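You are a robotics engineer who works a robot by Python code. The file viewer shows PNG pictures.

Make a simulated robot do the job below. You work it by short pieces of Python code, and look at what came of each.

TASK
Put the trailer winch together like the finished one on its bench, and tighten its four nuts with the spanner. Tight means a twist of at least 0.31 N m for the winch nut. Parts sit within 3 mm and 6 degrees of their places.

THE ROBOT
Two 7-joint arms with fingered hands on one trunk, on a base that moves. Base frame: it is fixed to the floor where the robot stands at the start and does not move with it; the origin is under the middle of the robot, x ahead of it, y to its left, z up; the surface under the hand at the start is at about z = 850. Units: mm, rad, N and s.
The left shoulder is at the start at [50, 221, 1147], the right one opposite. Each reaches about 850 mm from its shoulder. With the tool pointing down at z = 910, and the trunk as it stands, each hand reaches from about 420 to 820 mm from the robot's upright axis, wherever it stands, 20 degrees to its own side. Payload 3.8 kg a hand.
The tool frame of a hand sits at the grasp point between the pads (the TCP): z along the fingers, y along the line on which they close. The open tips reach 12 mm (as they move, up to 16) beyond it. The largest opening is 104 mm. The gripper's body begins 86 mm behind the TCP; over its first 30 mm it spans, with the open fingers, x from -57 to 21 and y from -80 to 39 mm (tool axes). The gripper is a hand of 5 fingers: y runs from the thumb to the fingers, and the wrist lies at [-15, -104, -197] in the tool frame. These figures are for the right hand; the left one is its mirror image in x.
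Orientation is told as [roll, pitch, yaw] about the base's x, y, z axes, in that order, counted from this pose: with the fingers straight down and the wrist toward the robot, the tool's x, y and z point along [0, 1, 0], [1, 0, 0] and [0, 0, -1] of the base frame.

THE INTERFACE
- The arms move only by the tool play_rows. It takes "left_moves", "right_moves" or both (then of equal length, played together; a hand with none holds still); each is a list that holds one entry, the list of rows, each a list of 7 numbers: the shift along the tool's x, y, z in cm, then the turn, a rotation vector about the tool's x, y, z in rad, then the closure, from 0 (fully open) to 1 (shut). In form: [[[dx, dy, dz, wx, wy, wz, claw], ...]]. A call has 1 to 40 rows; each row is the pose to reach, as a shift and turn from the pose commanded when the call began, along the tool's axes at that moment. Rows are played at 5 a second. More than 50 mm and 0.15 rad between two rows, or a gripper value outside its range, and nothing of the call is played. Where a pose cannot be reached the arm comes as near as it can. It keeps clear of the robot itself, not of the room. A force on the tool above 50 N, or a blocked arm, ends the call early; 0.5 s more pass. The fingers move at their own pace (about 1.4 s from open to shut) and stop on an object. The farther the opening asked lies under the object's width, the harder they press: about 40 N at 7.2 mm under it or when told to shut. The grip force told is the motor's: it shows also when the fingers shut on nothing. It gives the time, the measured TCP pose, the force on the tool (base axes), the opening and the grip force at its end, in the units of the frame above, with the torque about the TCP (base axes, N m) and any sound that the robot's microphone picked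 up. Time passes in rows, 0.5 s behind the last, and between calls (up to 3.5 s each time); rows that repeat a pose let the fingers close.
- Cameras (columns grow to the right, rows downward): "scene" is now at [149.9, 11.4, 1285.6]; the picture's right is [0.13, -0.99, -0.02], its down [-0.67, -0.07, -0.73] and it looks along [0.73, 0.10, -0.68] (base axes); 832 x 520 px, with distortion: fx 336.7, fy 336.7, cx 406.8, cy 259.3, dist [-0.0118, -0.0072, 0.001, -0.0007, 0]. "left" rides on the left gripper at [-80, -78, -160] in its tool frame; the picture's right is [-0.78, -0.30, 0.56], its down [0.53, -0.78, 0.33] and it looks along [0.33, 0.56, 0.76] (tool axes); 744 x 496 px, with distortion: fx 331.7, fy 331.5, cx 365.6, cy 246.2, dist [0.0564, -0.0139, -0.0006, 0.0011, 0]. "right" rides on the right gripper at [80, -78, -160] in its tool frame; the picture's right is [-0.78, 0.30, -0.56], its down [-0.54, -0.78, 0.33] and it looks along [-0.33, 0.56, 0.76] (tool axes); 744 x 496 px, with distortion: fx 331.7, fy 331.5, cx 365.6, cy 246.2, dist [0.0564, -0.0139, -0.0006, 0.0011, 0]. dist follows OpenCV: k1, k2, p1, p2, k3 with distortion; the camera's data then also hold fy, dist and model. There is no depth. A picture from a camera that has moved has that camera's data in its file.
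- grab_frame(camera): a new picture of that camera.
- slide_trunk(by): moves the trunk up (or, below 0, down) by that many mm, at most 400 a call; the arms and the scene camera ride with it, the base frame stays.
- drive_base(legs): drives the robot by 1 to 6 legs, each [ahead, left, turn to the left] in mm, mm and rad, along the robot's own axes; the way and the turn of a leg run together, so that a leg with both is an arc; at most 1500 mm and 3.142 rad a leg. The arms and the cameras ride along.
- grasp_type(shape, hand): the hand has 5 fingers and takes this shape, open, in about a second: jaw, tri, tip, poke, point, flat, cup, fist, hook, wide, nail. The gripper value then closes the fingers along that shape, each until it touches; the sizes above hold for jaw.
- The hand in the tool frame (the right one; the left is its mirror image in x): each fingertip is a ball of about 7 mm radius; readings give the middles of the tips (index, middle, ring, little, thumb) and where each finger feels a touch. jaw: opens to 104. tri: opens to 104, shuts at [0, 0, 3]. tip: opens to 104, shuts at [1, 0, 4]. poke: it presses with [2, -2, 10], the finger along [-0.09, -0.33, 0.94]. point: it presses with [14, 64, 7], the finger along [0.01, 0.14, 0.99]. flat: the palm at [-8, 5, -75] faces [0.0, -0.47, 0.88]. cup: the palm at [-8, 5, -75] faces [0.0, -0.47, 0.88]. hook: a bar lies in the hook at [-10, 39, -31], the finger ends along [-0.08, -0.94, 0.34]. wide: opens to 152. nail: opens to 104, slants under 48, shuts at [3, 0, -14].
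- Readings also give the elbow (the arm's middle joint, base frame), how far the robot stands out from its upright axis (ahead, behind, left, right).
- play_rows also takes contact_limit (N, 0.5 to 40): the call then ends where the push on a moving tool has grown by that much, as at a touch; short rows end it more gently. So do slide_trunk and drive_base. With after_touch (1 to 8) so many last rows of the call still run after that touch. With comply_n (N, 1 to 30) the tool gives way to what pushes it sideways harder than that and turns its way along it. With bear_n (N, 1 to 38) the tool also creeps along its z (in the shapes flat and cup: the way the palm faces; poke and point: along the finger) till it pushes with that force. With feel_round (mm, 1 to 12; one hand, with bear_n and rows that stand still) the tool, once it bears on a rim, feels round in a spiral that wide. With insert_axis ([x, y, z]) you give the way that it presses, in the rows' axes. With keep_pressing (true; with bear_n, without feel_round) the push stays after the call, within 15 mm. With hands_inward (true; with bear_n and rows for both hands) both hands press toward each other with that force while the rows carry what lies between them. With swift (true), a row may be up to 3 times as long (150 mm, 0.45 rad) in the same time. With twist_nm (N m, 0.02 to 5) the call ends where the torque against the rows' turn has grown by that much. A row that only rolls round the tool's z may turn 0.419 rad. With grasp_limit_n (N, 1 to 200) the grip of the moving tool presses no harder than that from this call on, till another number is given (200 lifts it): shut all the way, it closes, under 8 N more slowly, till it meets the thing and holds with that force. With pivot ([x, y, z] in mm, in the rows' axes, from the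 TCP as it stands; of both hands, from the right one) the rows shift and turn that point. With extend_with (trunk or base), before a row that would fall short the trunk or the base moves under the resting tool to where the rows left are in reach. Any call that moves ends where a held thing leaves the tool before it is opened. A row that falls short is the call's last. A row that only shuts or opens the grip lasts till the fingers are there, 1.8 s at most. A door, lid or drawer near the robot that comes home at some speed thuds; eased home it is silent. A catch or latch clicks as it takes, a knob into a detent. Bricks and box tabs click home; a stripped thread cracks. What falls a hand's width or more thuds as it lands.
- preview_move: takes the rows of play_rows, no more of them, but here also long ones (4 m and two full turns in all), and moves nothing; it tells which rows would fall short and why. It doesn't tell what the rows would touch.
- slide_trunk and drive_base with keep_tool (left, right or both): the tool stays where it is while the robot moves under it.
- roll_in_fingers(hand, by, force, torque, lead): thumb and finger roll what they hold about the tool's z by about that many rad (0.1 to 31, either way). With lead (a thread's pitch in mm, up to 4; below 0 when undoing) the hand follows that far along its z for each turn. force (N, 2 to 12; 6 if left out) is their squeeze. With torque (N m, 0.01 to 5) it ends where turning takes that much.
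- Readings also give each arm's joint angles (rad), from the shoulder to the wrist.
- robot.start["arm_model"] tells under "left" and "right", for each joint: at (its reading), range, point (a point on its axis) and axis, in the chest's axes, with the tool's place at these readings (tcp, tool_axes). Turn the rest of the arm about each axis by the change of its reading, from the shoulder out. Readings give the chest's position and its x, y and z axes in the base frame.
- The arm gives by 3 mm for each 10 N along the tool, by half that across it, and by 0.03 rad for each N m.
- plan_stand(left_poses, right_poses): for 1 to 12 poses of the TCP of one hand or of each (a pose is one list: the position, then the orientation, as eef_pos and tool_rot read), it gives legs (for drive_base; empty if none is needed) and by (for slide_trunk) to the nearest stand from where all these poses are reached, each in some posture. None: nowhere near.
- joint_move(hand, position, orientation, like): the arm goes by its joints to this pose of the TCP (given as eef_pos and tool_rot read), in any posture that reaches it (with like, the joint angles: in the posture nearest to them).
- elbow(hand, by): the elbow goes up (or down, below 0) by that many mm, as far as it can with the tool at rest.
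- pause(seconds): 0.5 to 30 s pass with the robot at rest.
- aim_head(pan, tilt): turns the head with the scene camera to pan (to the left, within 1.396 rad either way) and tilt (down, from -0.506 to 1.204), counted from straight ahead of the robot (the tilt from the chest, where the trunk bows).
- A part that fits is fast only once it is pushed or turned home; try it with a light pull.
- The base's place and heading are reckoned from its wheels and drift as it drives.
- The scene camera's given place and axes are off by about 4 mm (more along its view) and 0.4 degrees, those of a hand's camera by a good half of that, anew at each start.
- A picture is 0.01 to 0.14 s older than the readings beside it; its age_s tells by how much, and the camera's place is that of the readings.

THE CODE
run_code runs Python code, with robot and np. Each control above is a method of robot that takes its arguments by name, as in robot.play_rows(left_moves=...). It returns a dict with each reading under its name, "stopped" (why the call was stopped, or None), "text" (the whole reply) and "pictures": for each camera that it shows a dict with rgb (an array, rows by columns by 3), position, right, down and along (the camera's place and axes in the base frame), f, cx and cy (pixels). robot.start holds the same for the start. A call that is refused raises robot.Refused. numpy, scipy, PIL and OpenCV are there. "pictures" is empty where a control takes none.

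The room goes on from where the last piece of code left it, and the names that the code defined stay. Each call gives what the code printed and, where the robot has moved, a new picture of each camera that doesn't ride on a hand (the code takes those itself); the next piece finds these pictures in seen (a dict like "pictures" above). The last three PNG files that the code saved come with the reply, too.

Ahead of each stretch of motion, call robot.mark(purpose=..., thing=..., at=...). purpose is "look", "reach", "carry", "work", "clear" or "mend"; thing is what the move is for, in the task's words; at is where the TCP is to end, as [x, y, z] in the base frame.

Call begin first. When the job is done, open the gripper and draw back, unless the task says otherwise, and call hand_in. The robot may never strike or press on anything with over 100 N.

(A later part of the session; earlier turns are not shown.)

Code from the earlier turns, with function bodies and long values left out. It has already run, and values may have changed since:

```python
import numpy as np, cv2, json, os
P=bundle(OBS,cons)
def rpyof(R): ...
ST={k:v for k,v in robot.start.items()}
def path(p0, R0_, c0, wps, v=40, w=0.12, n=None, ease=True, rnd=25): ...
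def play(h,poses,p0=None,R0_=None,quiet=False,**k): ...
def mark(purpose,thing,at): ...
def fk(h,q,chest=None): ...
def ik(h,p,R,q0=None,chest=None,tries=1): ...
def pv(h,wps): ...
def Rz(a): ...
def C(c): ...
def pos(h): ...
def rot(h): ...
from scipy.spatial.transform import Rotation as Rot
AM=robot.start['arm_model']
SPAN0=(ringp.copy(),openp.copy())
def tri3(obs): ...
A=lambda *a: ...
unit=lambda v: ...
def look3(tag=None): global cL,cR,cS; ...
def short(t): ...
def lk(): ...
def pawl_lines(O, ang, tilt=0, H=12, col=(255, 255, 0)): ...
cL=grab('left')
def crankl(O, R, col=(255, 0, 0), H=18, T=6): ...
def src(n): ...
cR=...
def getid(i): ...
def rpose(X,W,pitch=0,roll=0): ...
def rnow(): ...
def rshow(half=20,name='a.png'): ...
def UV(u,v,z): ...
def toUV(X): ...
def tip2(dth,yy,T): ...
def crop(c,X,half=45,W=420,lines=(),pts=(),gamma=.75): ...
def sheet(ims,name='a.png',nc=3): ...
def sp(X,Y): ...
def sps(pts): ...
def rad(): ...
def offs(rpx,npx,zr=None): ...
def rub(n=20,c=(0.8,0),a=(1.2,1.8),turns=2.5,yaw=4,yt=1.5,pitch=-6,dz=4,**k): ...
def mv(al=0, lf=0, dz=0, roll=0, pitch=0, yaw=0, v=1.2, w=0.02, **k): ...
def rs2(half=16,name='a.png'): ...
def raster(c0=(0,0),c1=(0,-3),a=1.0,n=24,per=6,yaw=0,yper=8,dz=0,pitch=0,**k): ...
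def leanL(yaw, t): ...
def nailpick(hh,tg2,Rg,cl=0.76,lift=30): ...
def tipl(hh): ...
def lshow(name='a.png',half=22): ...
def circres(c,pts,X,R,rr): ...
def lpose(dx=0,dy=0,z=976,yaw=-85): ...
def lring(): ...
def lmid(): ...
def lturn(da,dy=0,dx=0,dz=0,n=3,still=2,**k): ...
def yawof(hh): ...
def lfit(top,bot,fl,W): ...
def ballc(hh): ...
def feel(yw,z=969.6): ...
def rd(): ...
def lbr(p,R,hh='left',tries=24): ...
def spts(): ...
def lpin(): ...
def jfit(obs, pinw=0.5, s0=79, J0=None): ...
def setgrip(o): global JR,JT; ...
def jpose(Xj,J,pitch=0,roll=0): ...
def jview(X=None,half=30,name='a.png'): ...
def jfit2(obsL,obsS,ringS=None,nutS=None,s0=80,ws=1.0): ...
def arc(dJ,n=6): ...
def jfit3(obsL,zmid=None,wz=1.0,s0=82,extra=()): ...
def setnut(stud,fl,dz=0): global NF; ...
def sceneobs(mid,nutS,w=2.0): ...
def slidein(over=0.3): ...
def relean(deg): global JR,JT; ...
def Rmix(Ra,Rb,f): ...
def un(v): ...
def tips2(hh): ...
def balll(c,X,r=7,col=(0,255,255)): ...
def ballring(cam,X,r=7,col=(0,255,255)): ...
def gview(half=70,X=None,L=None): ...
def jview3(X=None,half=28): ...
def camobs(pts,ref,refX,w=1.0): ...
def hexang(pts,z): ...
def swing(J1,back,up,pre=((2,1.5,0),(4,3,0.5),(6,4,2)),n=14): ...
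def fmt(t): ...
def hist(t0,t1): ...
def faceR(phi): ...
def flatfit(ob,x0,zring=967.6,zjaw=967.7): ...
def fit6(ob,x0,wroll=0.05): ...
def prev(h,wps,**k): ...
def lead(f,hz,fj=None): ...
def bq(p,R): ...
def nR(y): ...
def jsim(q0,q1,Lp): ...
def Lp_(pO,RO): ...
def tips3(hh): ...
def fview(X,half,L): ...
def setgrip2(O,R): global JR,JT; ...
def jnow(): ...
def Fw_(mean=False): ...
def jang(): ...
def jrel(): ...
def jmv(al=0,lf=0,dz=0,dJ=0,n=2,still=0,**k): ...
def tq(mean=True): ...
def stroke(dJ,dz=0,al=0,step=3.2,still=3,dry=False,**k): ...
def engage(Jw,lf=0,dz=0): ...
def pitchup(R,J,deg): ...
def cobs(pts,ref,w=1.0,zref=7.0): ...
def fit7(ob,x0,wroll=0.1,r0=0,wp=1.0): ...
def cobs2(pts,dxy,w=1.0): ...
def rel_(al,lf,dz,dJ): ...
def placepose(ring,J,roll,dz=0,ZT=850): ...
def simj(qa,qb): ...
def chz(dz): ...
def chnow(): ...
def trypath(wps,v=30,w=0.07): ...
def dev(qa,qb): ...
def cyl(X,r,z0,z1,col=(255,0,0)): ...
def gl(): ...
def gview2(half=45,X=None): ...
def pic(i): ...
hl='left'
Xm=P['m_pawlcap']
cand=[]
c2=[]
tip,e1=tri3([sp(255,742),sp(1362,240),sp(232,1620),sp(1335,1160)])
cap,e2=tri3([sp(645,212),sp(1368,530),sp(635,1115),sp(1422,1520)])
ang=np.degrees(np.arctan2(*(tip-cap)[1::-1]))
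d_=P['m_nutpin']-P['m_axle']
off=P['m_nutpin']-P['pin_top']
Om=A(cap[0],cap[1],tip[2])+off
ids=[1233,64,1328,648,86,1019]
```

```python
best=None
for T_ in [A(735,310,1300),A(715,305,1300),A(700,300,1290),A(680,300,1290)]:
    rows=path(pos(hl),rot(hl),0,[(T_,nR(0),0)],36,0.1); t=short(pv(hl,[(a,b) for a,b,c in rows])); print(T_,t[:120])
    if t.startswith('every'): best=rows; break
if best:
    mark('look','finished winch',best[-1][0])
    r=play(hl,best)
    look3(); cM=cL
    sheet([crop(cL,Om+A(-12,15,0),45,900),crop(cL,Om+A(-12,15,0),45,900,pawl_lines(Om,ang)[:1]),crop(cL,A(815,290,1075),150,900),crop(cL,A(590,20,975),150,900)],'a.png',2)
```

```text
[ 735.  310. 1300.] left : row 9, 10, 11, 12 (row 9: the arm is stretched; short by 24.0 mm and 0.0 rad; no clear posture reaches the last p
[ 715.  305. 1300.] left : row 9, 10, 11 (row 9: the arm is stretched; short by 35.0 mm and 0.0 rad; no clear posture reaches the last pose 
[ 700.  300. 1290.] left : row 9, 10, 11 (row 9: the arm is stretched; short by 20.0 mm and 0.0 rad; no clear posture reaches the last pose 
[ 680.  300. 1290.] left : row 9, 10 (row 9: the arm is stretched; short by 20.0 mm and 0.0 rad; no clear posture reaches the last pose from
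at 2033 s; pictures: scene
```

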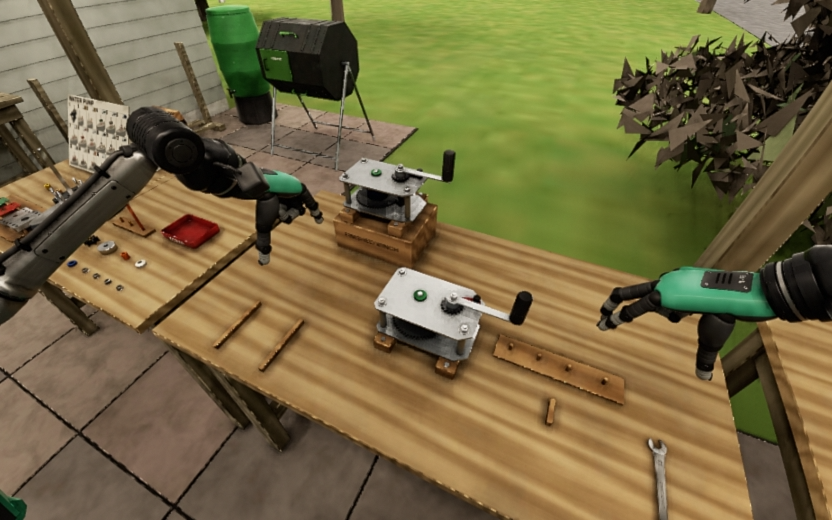

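```python
ch=chnow(); Xt=A(842,275,1072)
CAMT={'left':(A(-80,-78,-160),A(-0.78,-0.30,0.56),A(0.53,-0.78,0.33),A(0.33,0.56,0.76)),'right':(A(80,-78,-160),A(-0.78,0.30,-0.56),A(-0.54,-0.78,0.33),A(-0.33,0.56,0.76))}
from scipy.optimize import minimize
def viewq(hh,q):
    p_,R_,_=fk(hh,q,ch); o,rt,dn,al=CAMT[hh]; c_=p_+R_@o; d=R_.T@(Xt-c_); D=np.linalg.norm(d)
    return p_,R_,c_,D,np.degrees(np.arcsin((c_[2]-Xt[2])/D)),(d@rt)/(d@al),(d@dn)/(d@al),d/D
for hh in ('left','right'):
    qs=np.array(ST[hh+'_joint angles']); rg=np.array(AM[hh]['range'])
    def cost(q):
        p_,R_,c_,D,el,u,v,d=viewq(hh,q)
        return -min(el,62)+0.03*D+100*max(0,abs(u)-0.6)**2+200*max(0,abs(v)-0.35)**2+0.02*max(0,1250-p_[2])**2+1.0*np.sum((q-qs)**2)+300*max(0,0.45-q[3])**2+300*max(0,d[0]*(1 if hh=='left' else -1)-0.12)**2
    s=minimize(cost,qs,bounds=list(zip(rg[:,0]+.2,rg[:,1]-.2))); p_,R_,c_,D,el,u,v,d=viewq(hh,s.x)
    print(hh,s.x.round(2),'tcp',p_.round(),np.degrees(rpyof(R_)).round(),'cam',c_.round(),round(D),round(el),round(u,2),round(v,2),d.round(2))
    rows=path(pos(hh),rot(hh),0,[(p_,R_,0)],36,0.1); print(len(rows),short(pv(hh,[(a,b) for a,b,c in rows]))[:150])
    if hh=='left': rowsL=rows
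```

```text
left [ 1.3   0.1  -0.52  0.76  0.33  0.74 -1.27] tcp [ 680.  251. 1600.] [148. -27. -73.] cam [ 669.  235. 1406.] 378 62 -0.62 0.35 [-0.82 -0.38 -0.44]
27 every row is in reach
right [ 1.98  0.06 -2.15  0.45 -0.63  0.58  2.8 ] tcp [ 789.  127. 1413.] [ -2. -29.  55.] cam [ 636.   58. 1512.] 532 56 -0.61 0.36 [-0.05  0.08  1.  ]
18 every row is in reach
at 2035 s; pictures: scene
```

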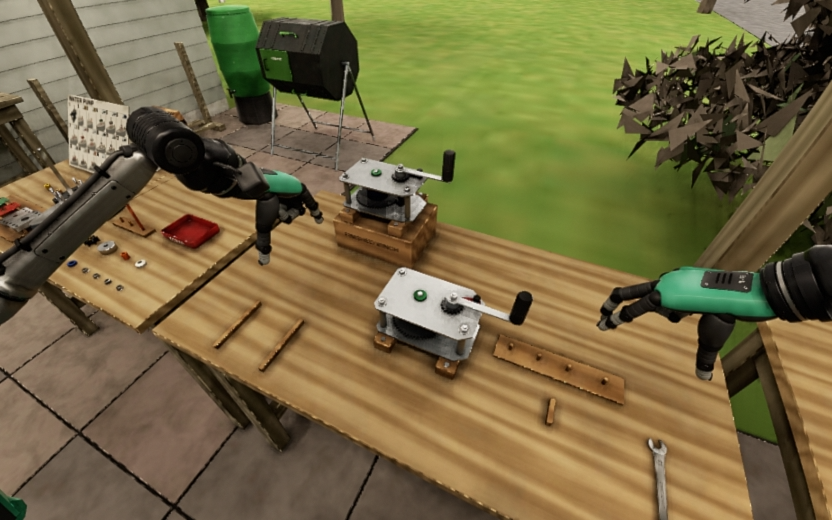

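```python
hh='left'; qs=np.array(ST[hh+'_joint angles']); rg=np.array(AM[hh]['range']); o,rt,dn,al=CAMT[hh]
def cost(q):
    p_,R_,c_,D,el,u,v,d=viewq(hh,q); a_=d@al
    return -min(el,60)+0.03*D+400*max(0,abs(d@rt)-0.62*a_)**2+400*max(0,abs(d@dn)-0.45*a_)**2+0.02*max(0,1240-p_[2])**2+1.0*np.sum((q-qs)**2)+300*max(0,0.45-q[3])**2+300*max(0,d[0]-0.12)**2
outs=[]
for y_,pt in [(0,0),(30,0),(0,-30),(30,-30),(-30,-30)]:
    R0_=Rz(np.radians(y_))@Rot.from_euler('y',pt,degrees=True).as_matrix()@nR(0)
    e,qi=ik(hh,A(650,280,1270),R0_,q0=qs,chest=ch)
    s=minimize(cost,qi,bounds=list(zip(rg[:,0]+.2,rg[:,1]-.2))); p_,R_,c_,D,el,u,v,d=viewq(hh,s.x); outs.append((s.fun,s.x))
    print(round(s.fun,1),s.x.round(2),'tcp',p_.round(),np.degrees(rpyof(R_)).round(),'cam',c_.round(),round(D),round(el),round(u,2),round(v,2),d.round(2))
qb=min(outs,key=lambda a:a[0])[1]; p_,R_,c_,D,el,u,v,d=viewq(hh,qb)
rowsL=path(pos(hh),rot(hh),0,[(p_,R_,0)],36,0.1); print(len(rowsL),short(pv(hh,[(a,b) for a,b,c in rowsL]))[:150])
```

```text
-44.6 [ 1.36  0.15 -0.65  0.6   0.39 -0.96  0.83] tcp [ 717.  328. 1240.] [-22. -12.  52.] cam [ 659.  230. 1398.] 376 60 0.5 0.21 [0.05 0.21 0.98]
-44.8 [ 1.37  0.19 -0.74  0.72  0.38 -1.17  0.93] tcp [ 686.  330. 1240.] [-15.  -8.  56.] cam [ 658.  225. 1402.] 381 60 0.62 0.1 [-0.08  0.25  0.96]
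-44.8 [ 1.37  0.19 -0.75  0.71  0.39 -1.17  0.92] tcp [ 686.  330. 1240.] [-15.  -8.  55.] cam [ 658.  225. 1402.] 381 60 0.62 0.09 [-0.08  0.26  0.96]
-44.8 [ 1.37  0.19 -0.75  0.71  0.38 -1.17  0.92] tcp [ 686.  330. 1240.] [-15.  -8.  56.] cam [ 658.  225. 1402.] 381 60 0.62 0.1 [-0.08  0.25  0.96]
-44.8 [ 1.37  0.2  -0.75  0.72  0.39 -1.17  0.93] tcp [ 686.  330. 1240.] [-15.  -8.  56.] cam [ 658.  225. 1402.] 381 60 0.62 0.09 [-0.08  0.25  0.96]
12 every row is in reach
at 2037 s; pictures: scene
```

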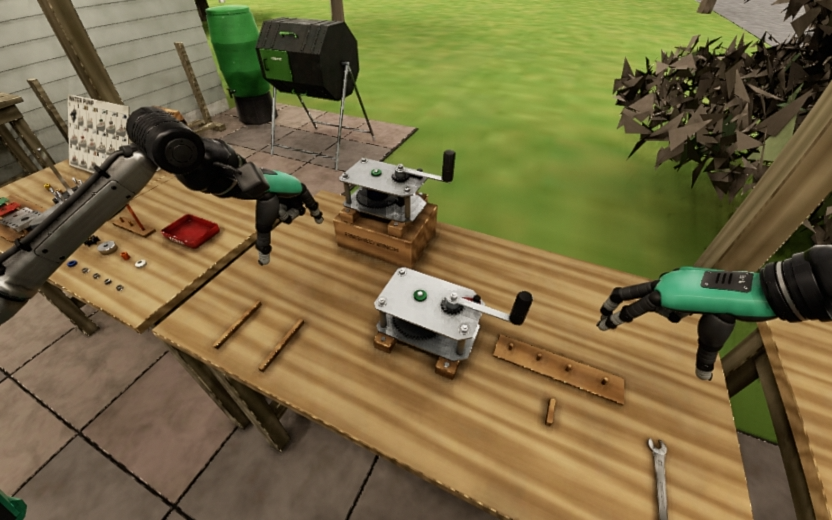

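```python
mark('look','finished winch',rowsL[-1][0])
r=play(hl,rowsL)
look3(); cM=cL
sheet([crop(cL,Om+A(-12,15,0),45,900),crop(cL,Om+A(-12,15,0),45,900,pawl_lines(Om,ang)[:1]),crop(cL,A(815,290,1075),150,900),crop(cL,A(590,20,975),150,900)],'a.png',2)
```

```text
left t 2039.8 pos [695.6, 342.3, 1237.9] rot [-14.8  -8.1  56.8] F [0.5, 0.6, 0.5] T [0.0, 0.01, 0.01] w 91.8 g 0.0 stopped None
   | left joints allow a turn about the tool's z of: [1.047, -0.349]
at 2040 s; pictures: scene, a.png
```

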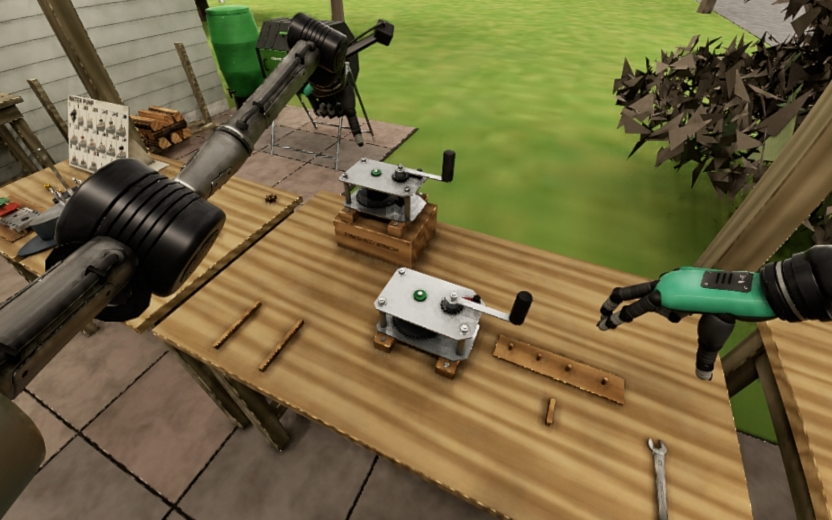

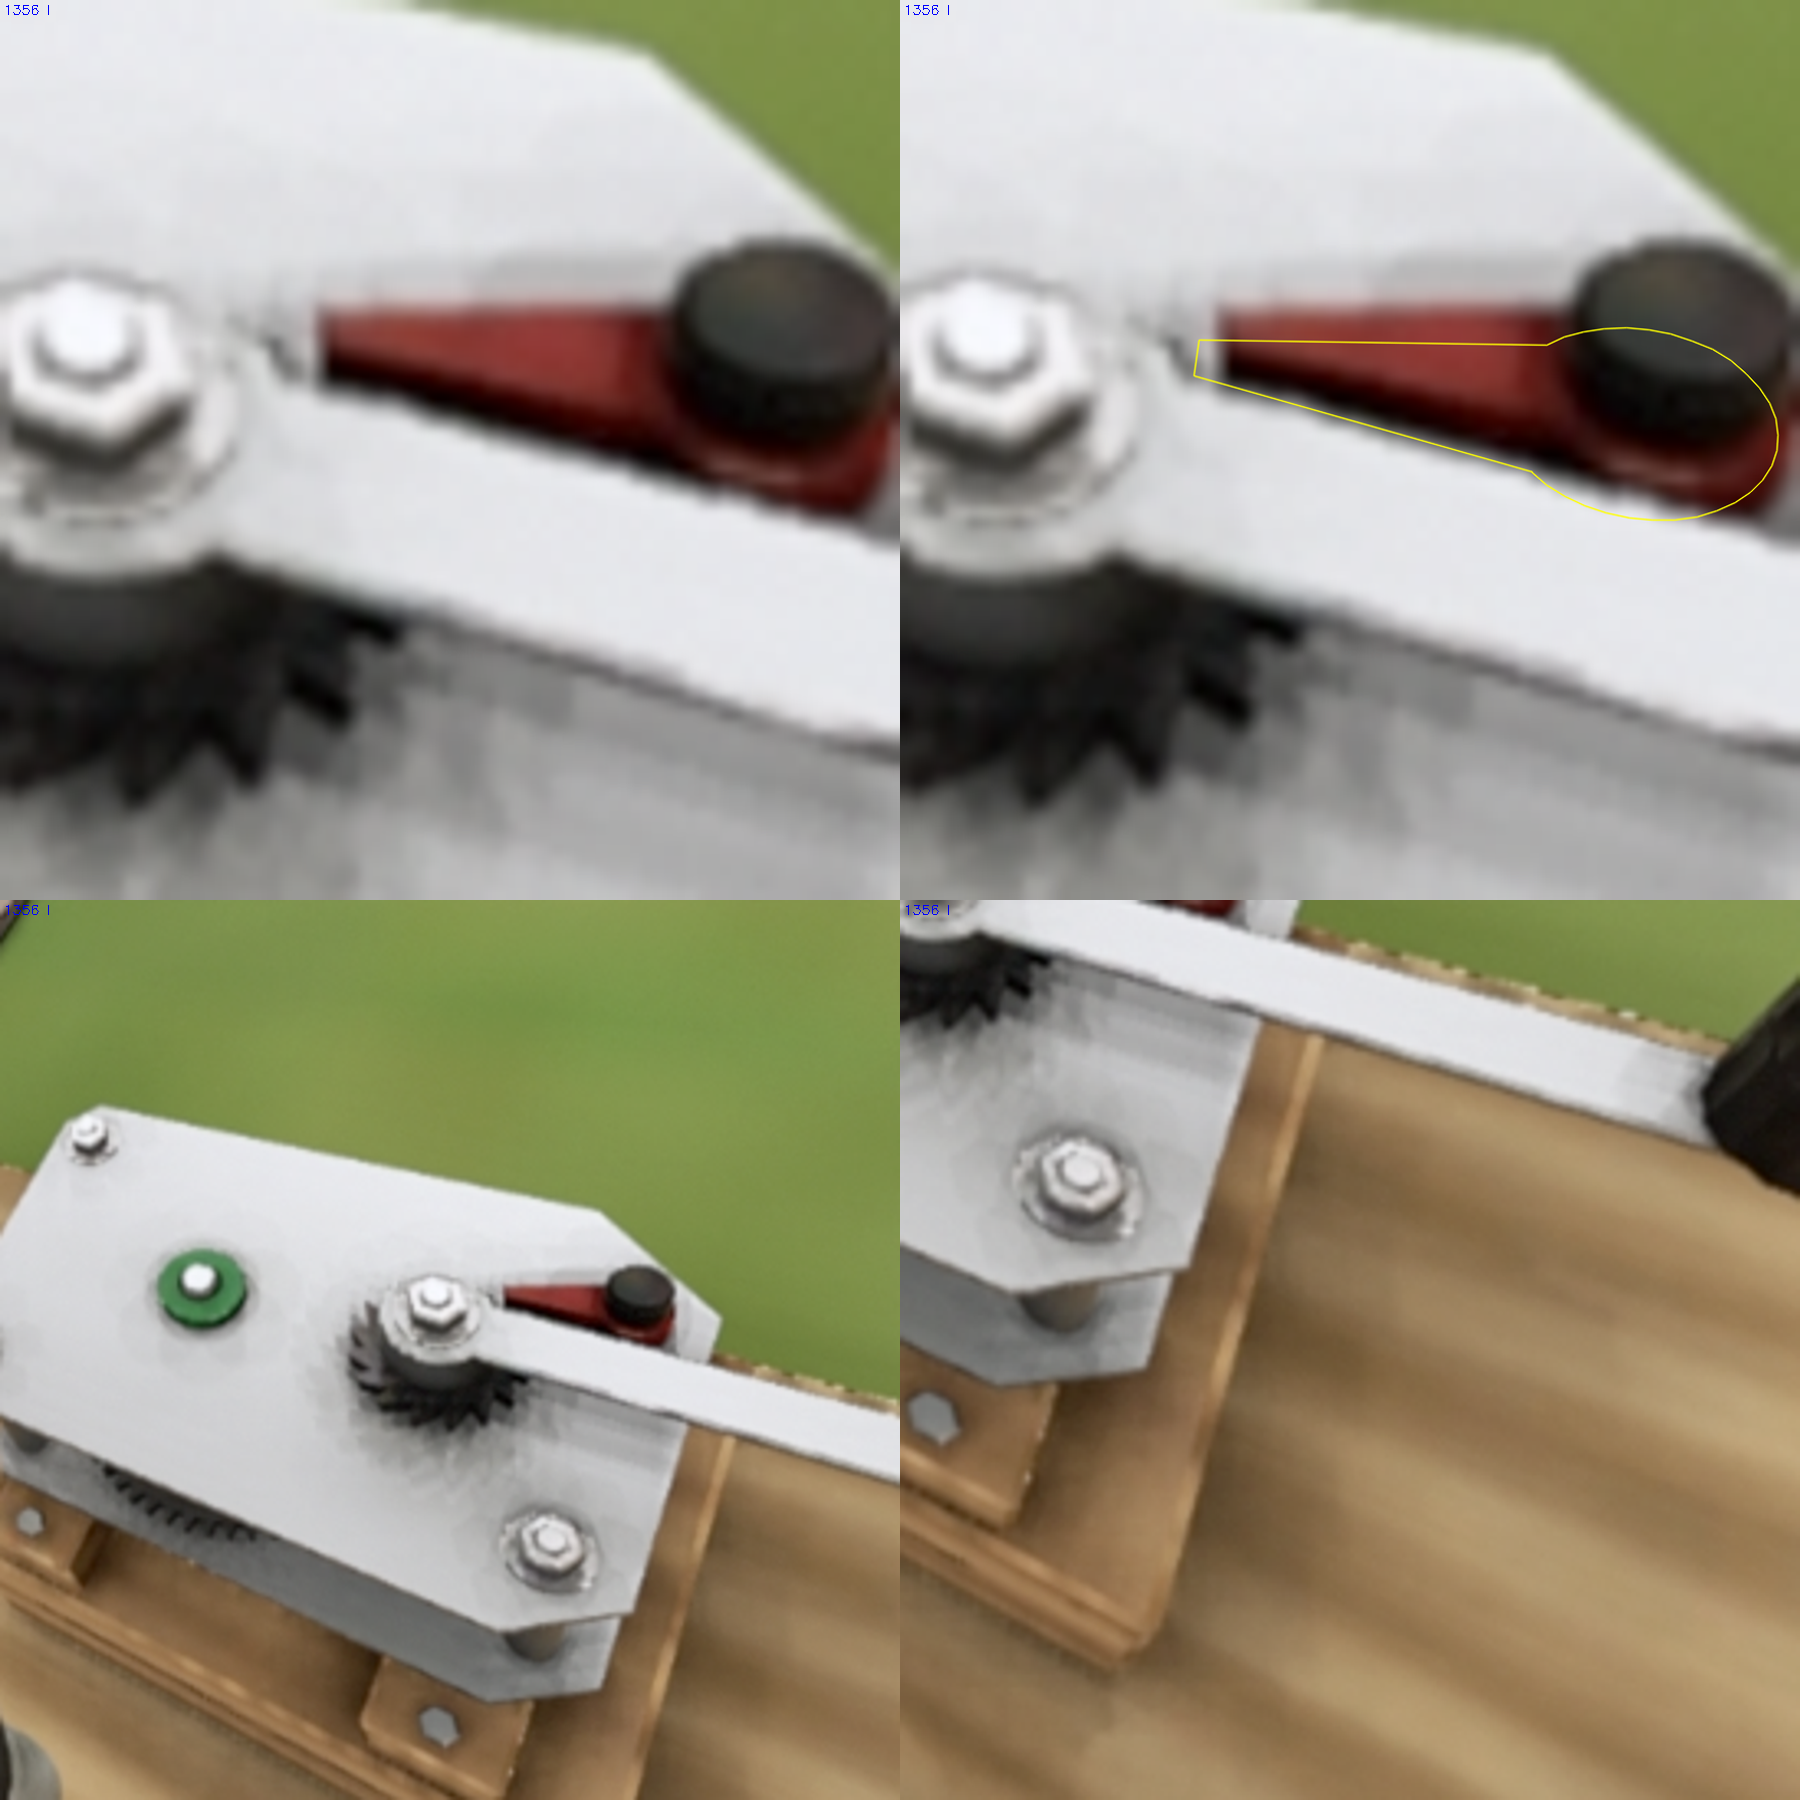

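```python
endl=A(430,270,1170)
rows=path(pos(hl),rot(hl),0,[(endl,nR(15),0)],36,0.1); t=short(pv(hl,[(a,b) for a,b,c in rows])); print(t)
if t.startswith('every'):
    mark('clear','finished winch',endl)
    r=play(hl,rows)
look3()
Lc=crankl(A(586,27.1,993.5),Rz(np.radians(97.2)))[:1]+crankl(A(586,27.1,993.5),Rz(np.radians(97.2)))[3:4]
sheet([crop(cS,A(590,20,960),180,900),crop(cL,A(590,30,975),170,900,Lc),crop(cR,A(590,20,975),160,900),crop(cS,A(520,-380,855),150,900,[(np.array(SPAN0),(0,255,0))])],'a.png',2)
print(ST['left_gripper_width'],ST['right_gripper_width'],pos('left').round(),pos('right').round())
```

```text
every row is in reach
left t 2044.3 pos [442.9, 280.6, 1169.7] rot [ 0.2  0.1 15.9] F [-0.6, -0.6, -0.4] T [0.0, -0.03, 0.04] w 91.8 g 0.0 stopped None
   | left joints allow a turn about the tool's z of: [3.142, -2.618]
91.8 99.5 [ 431.  272. 1170.] [ 540. -268. 1130.]
at 2044 s; pictures: scene, a.png
```

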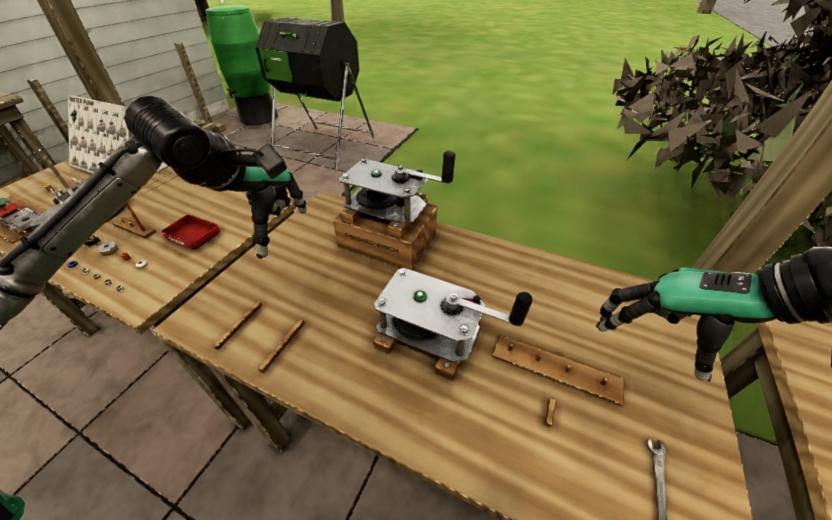

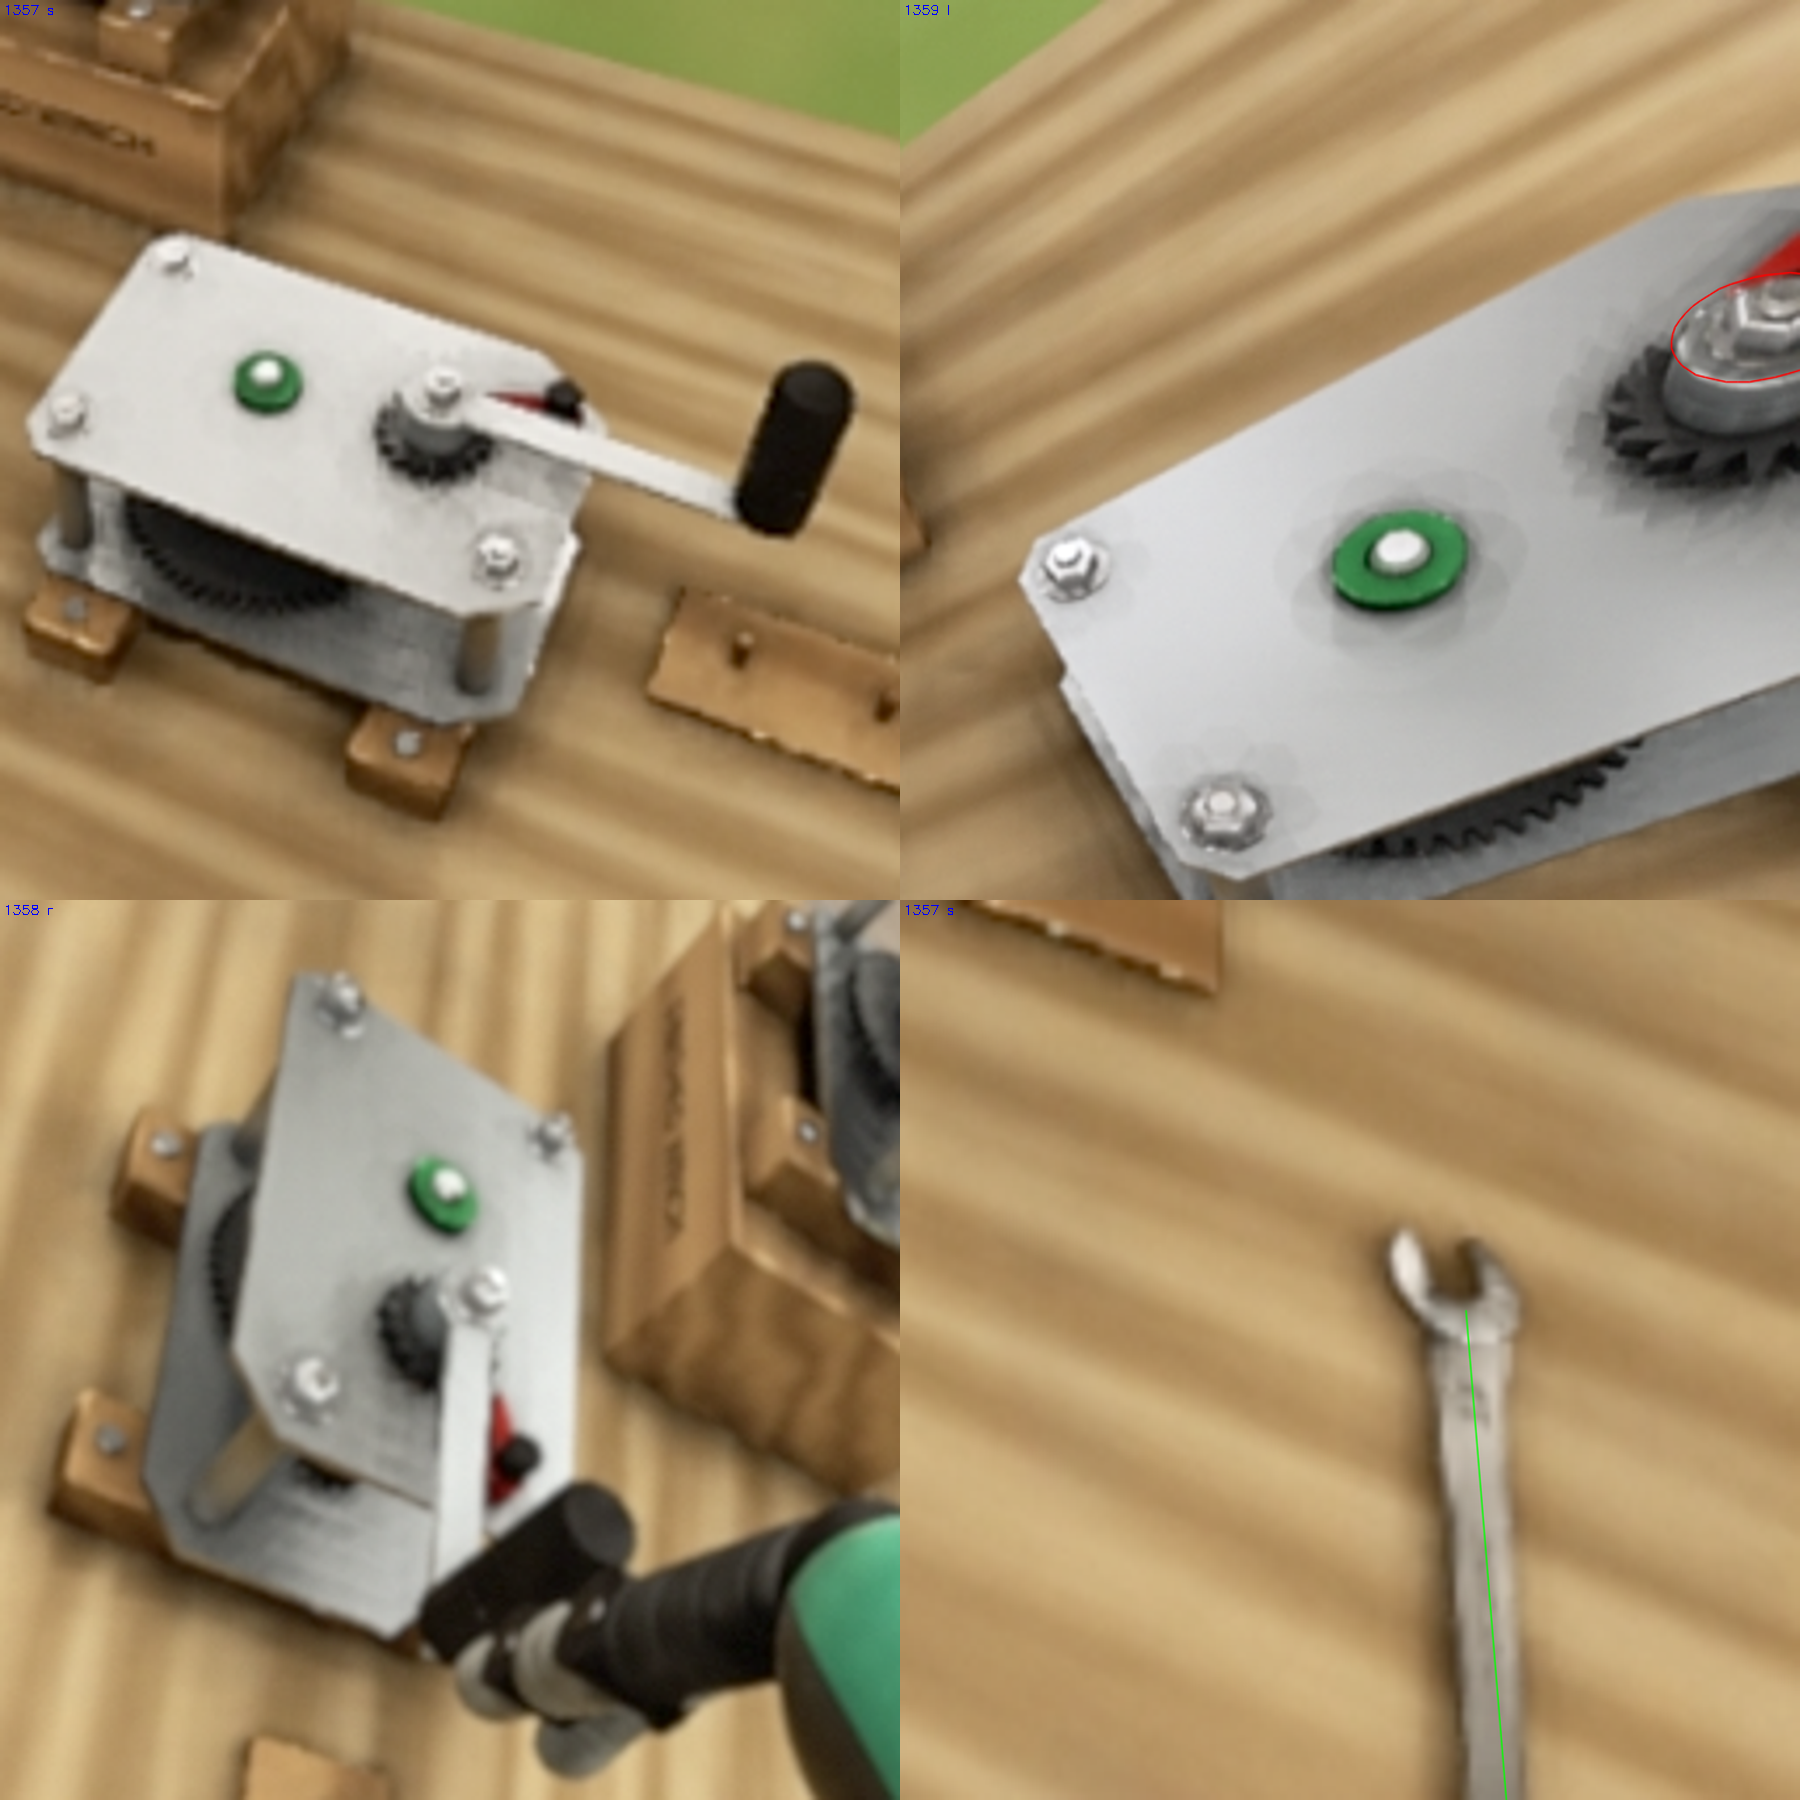

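Request:
hand_in()

```text
Handed in.
```

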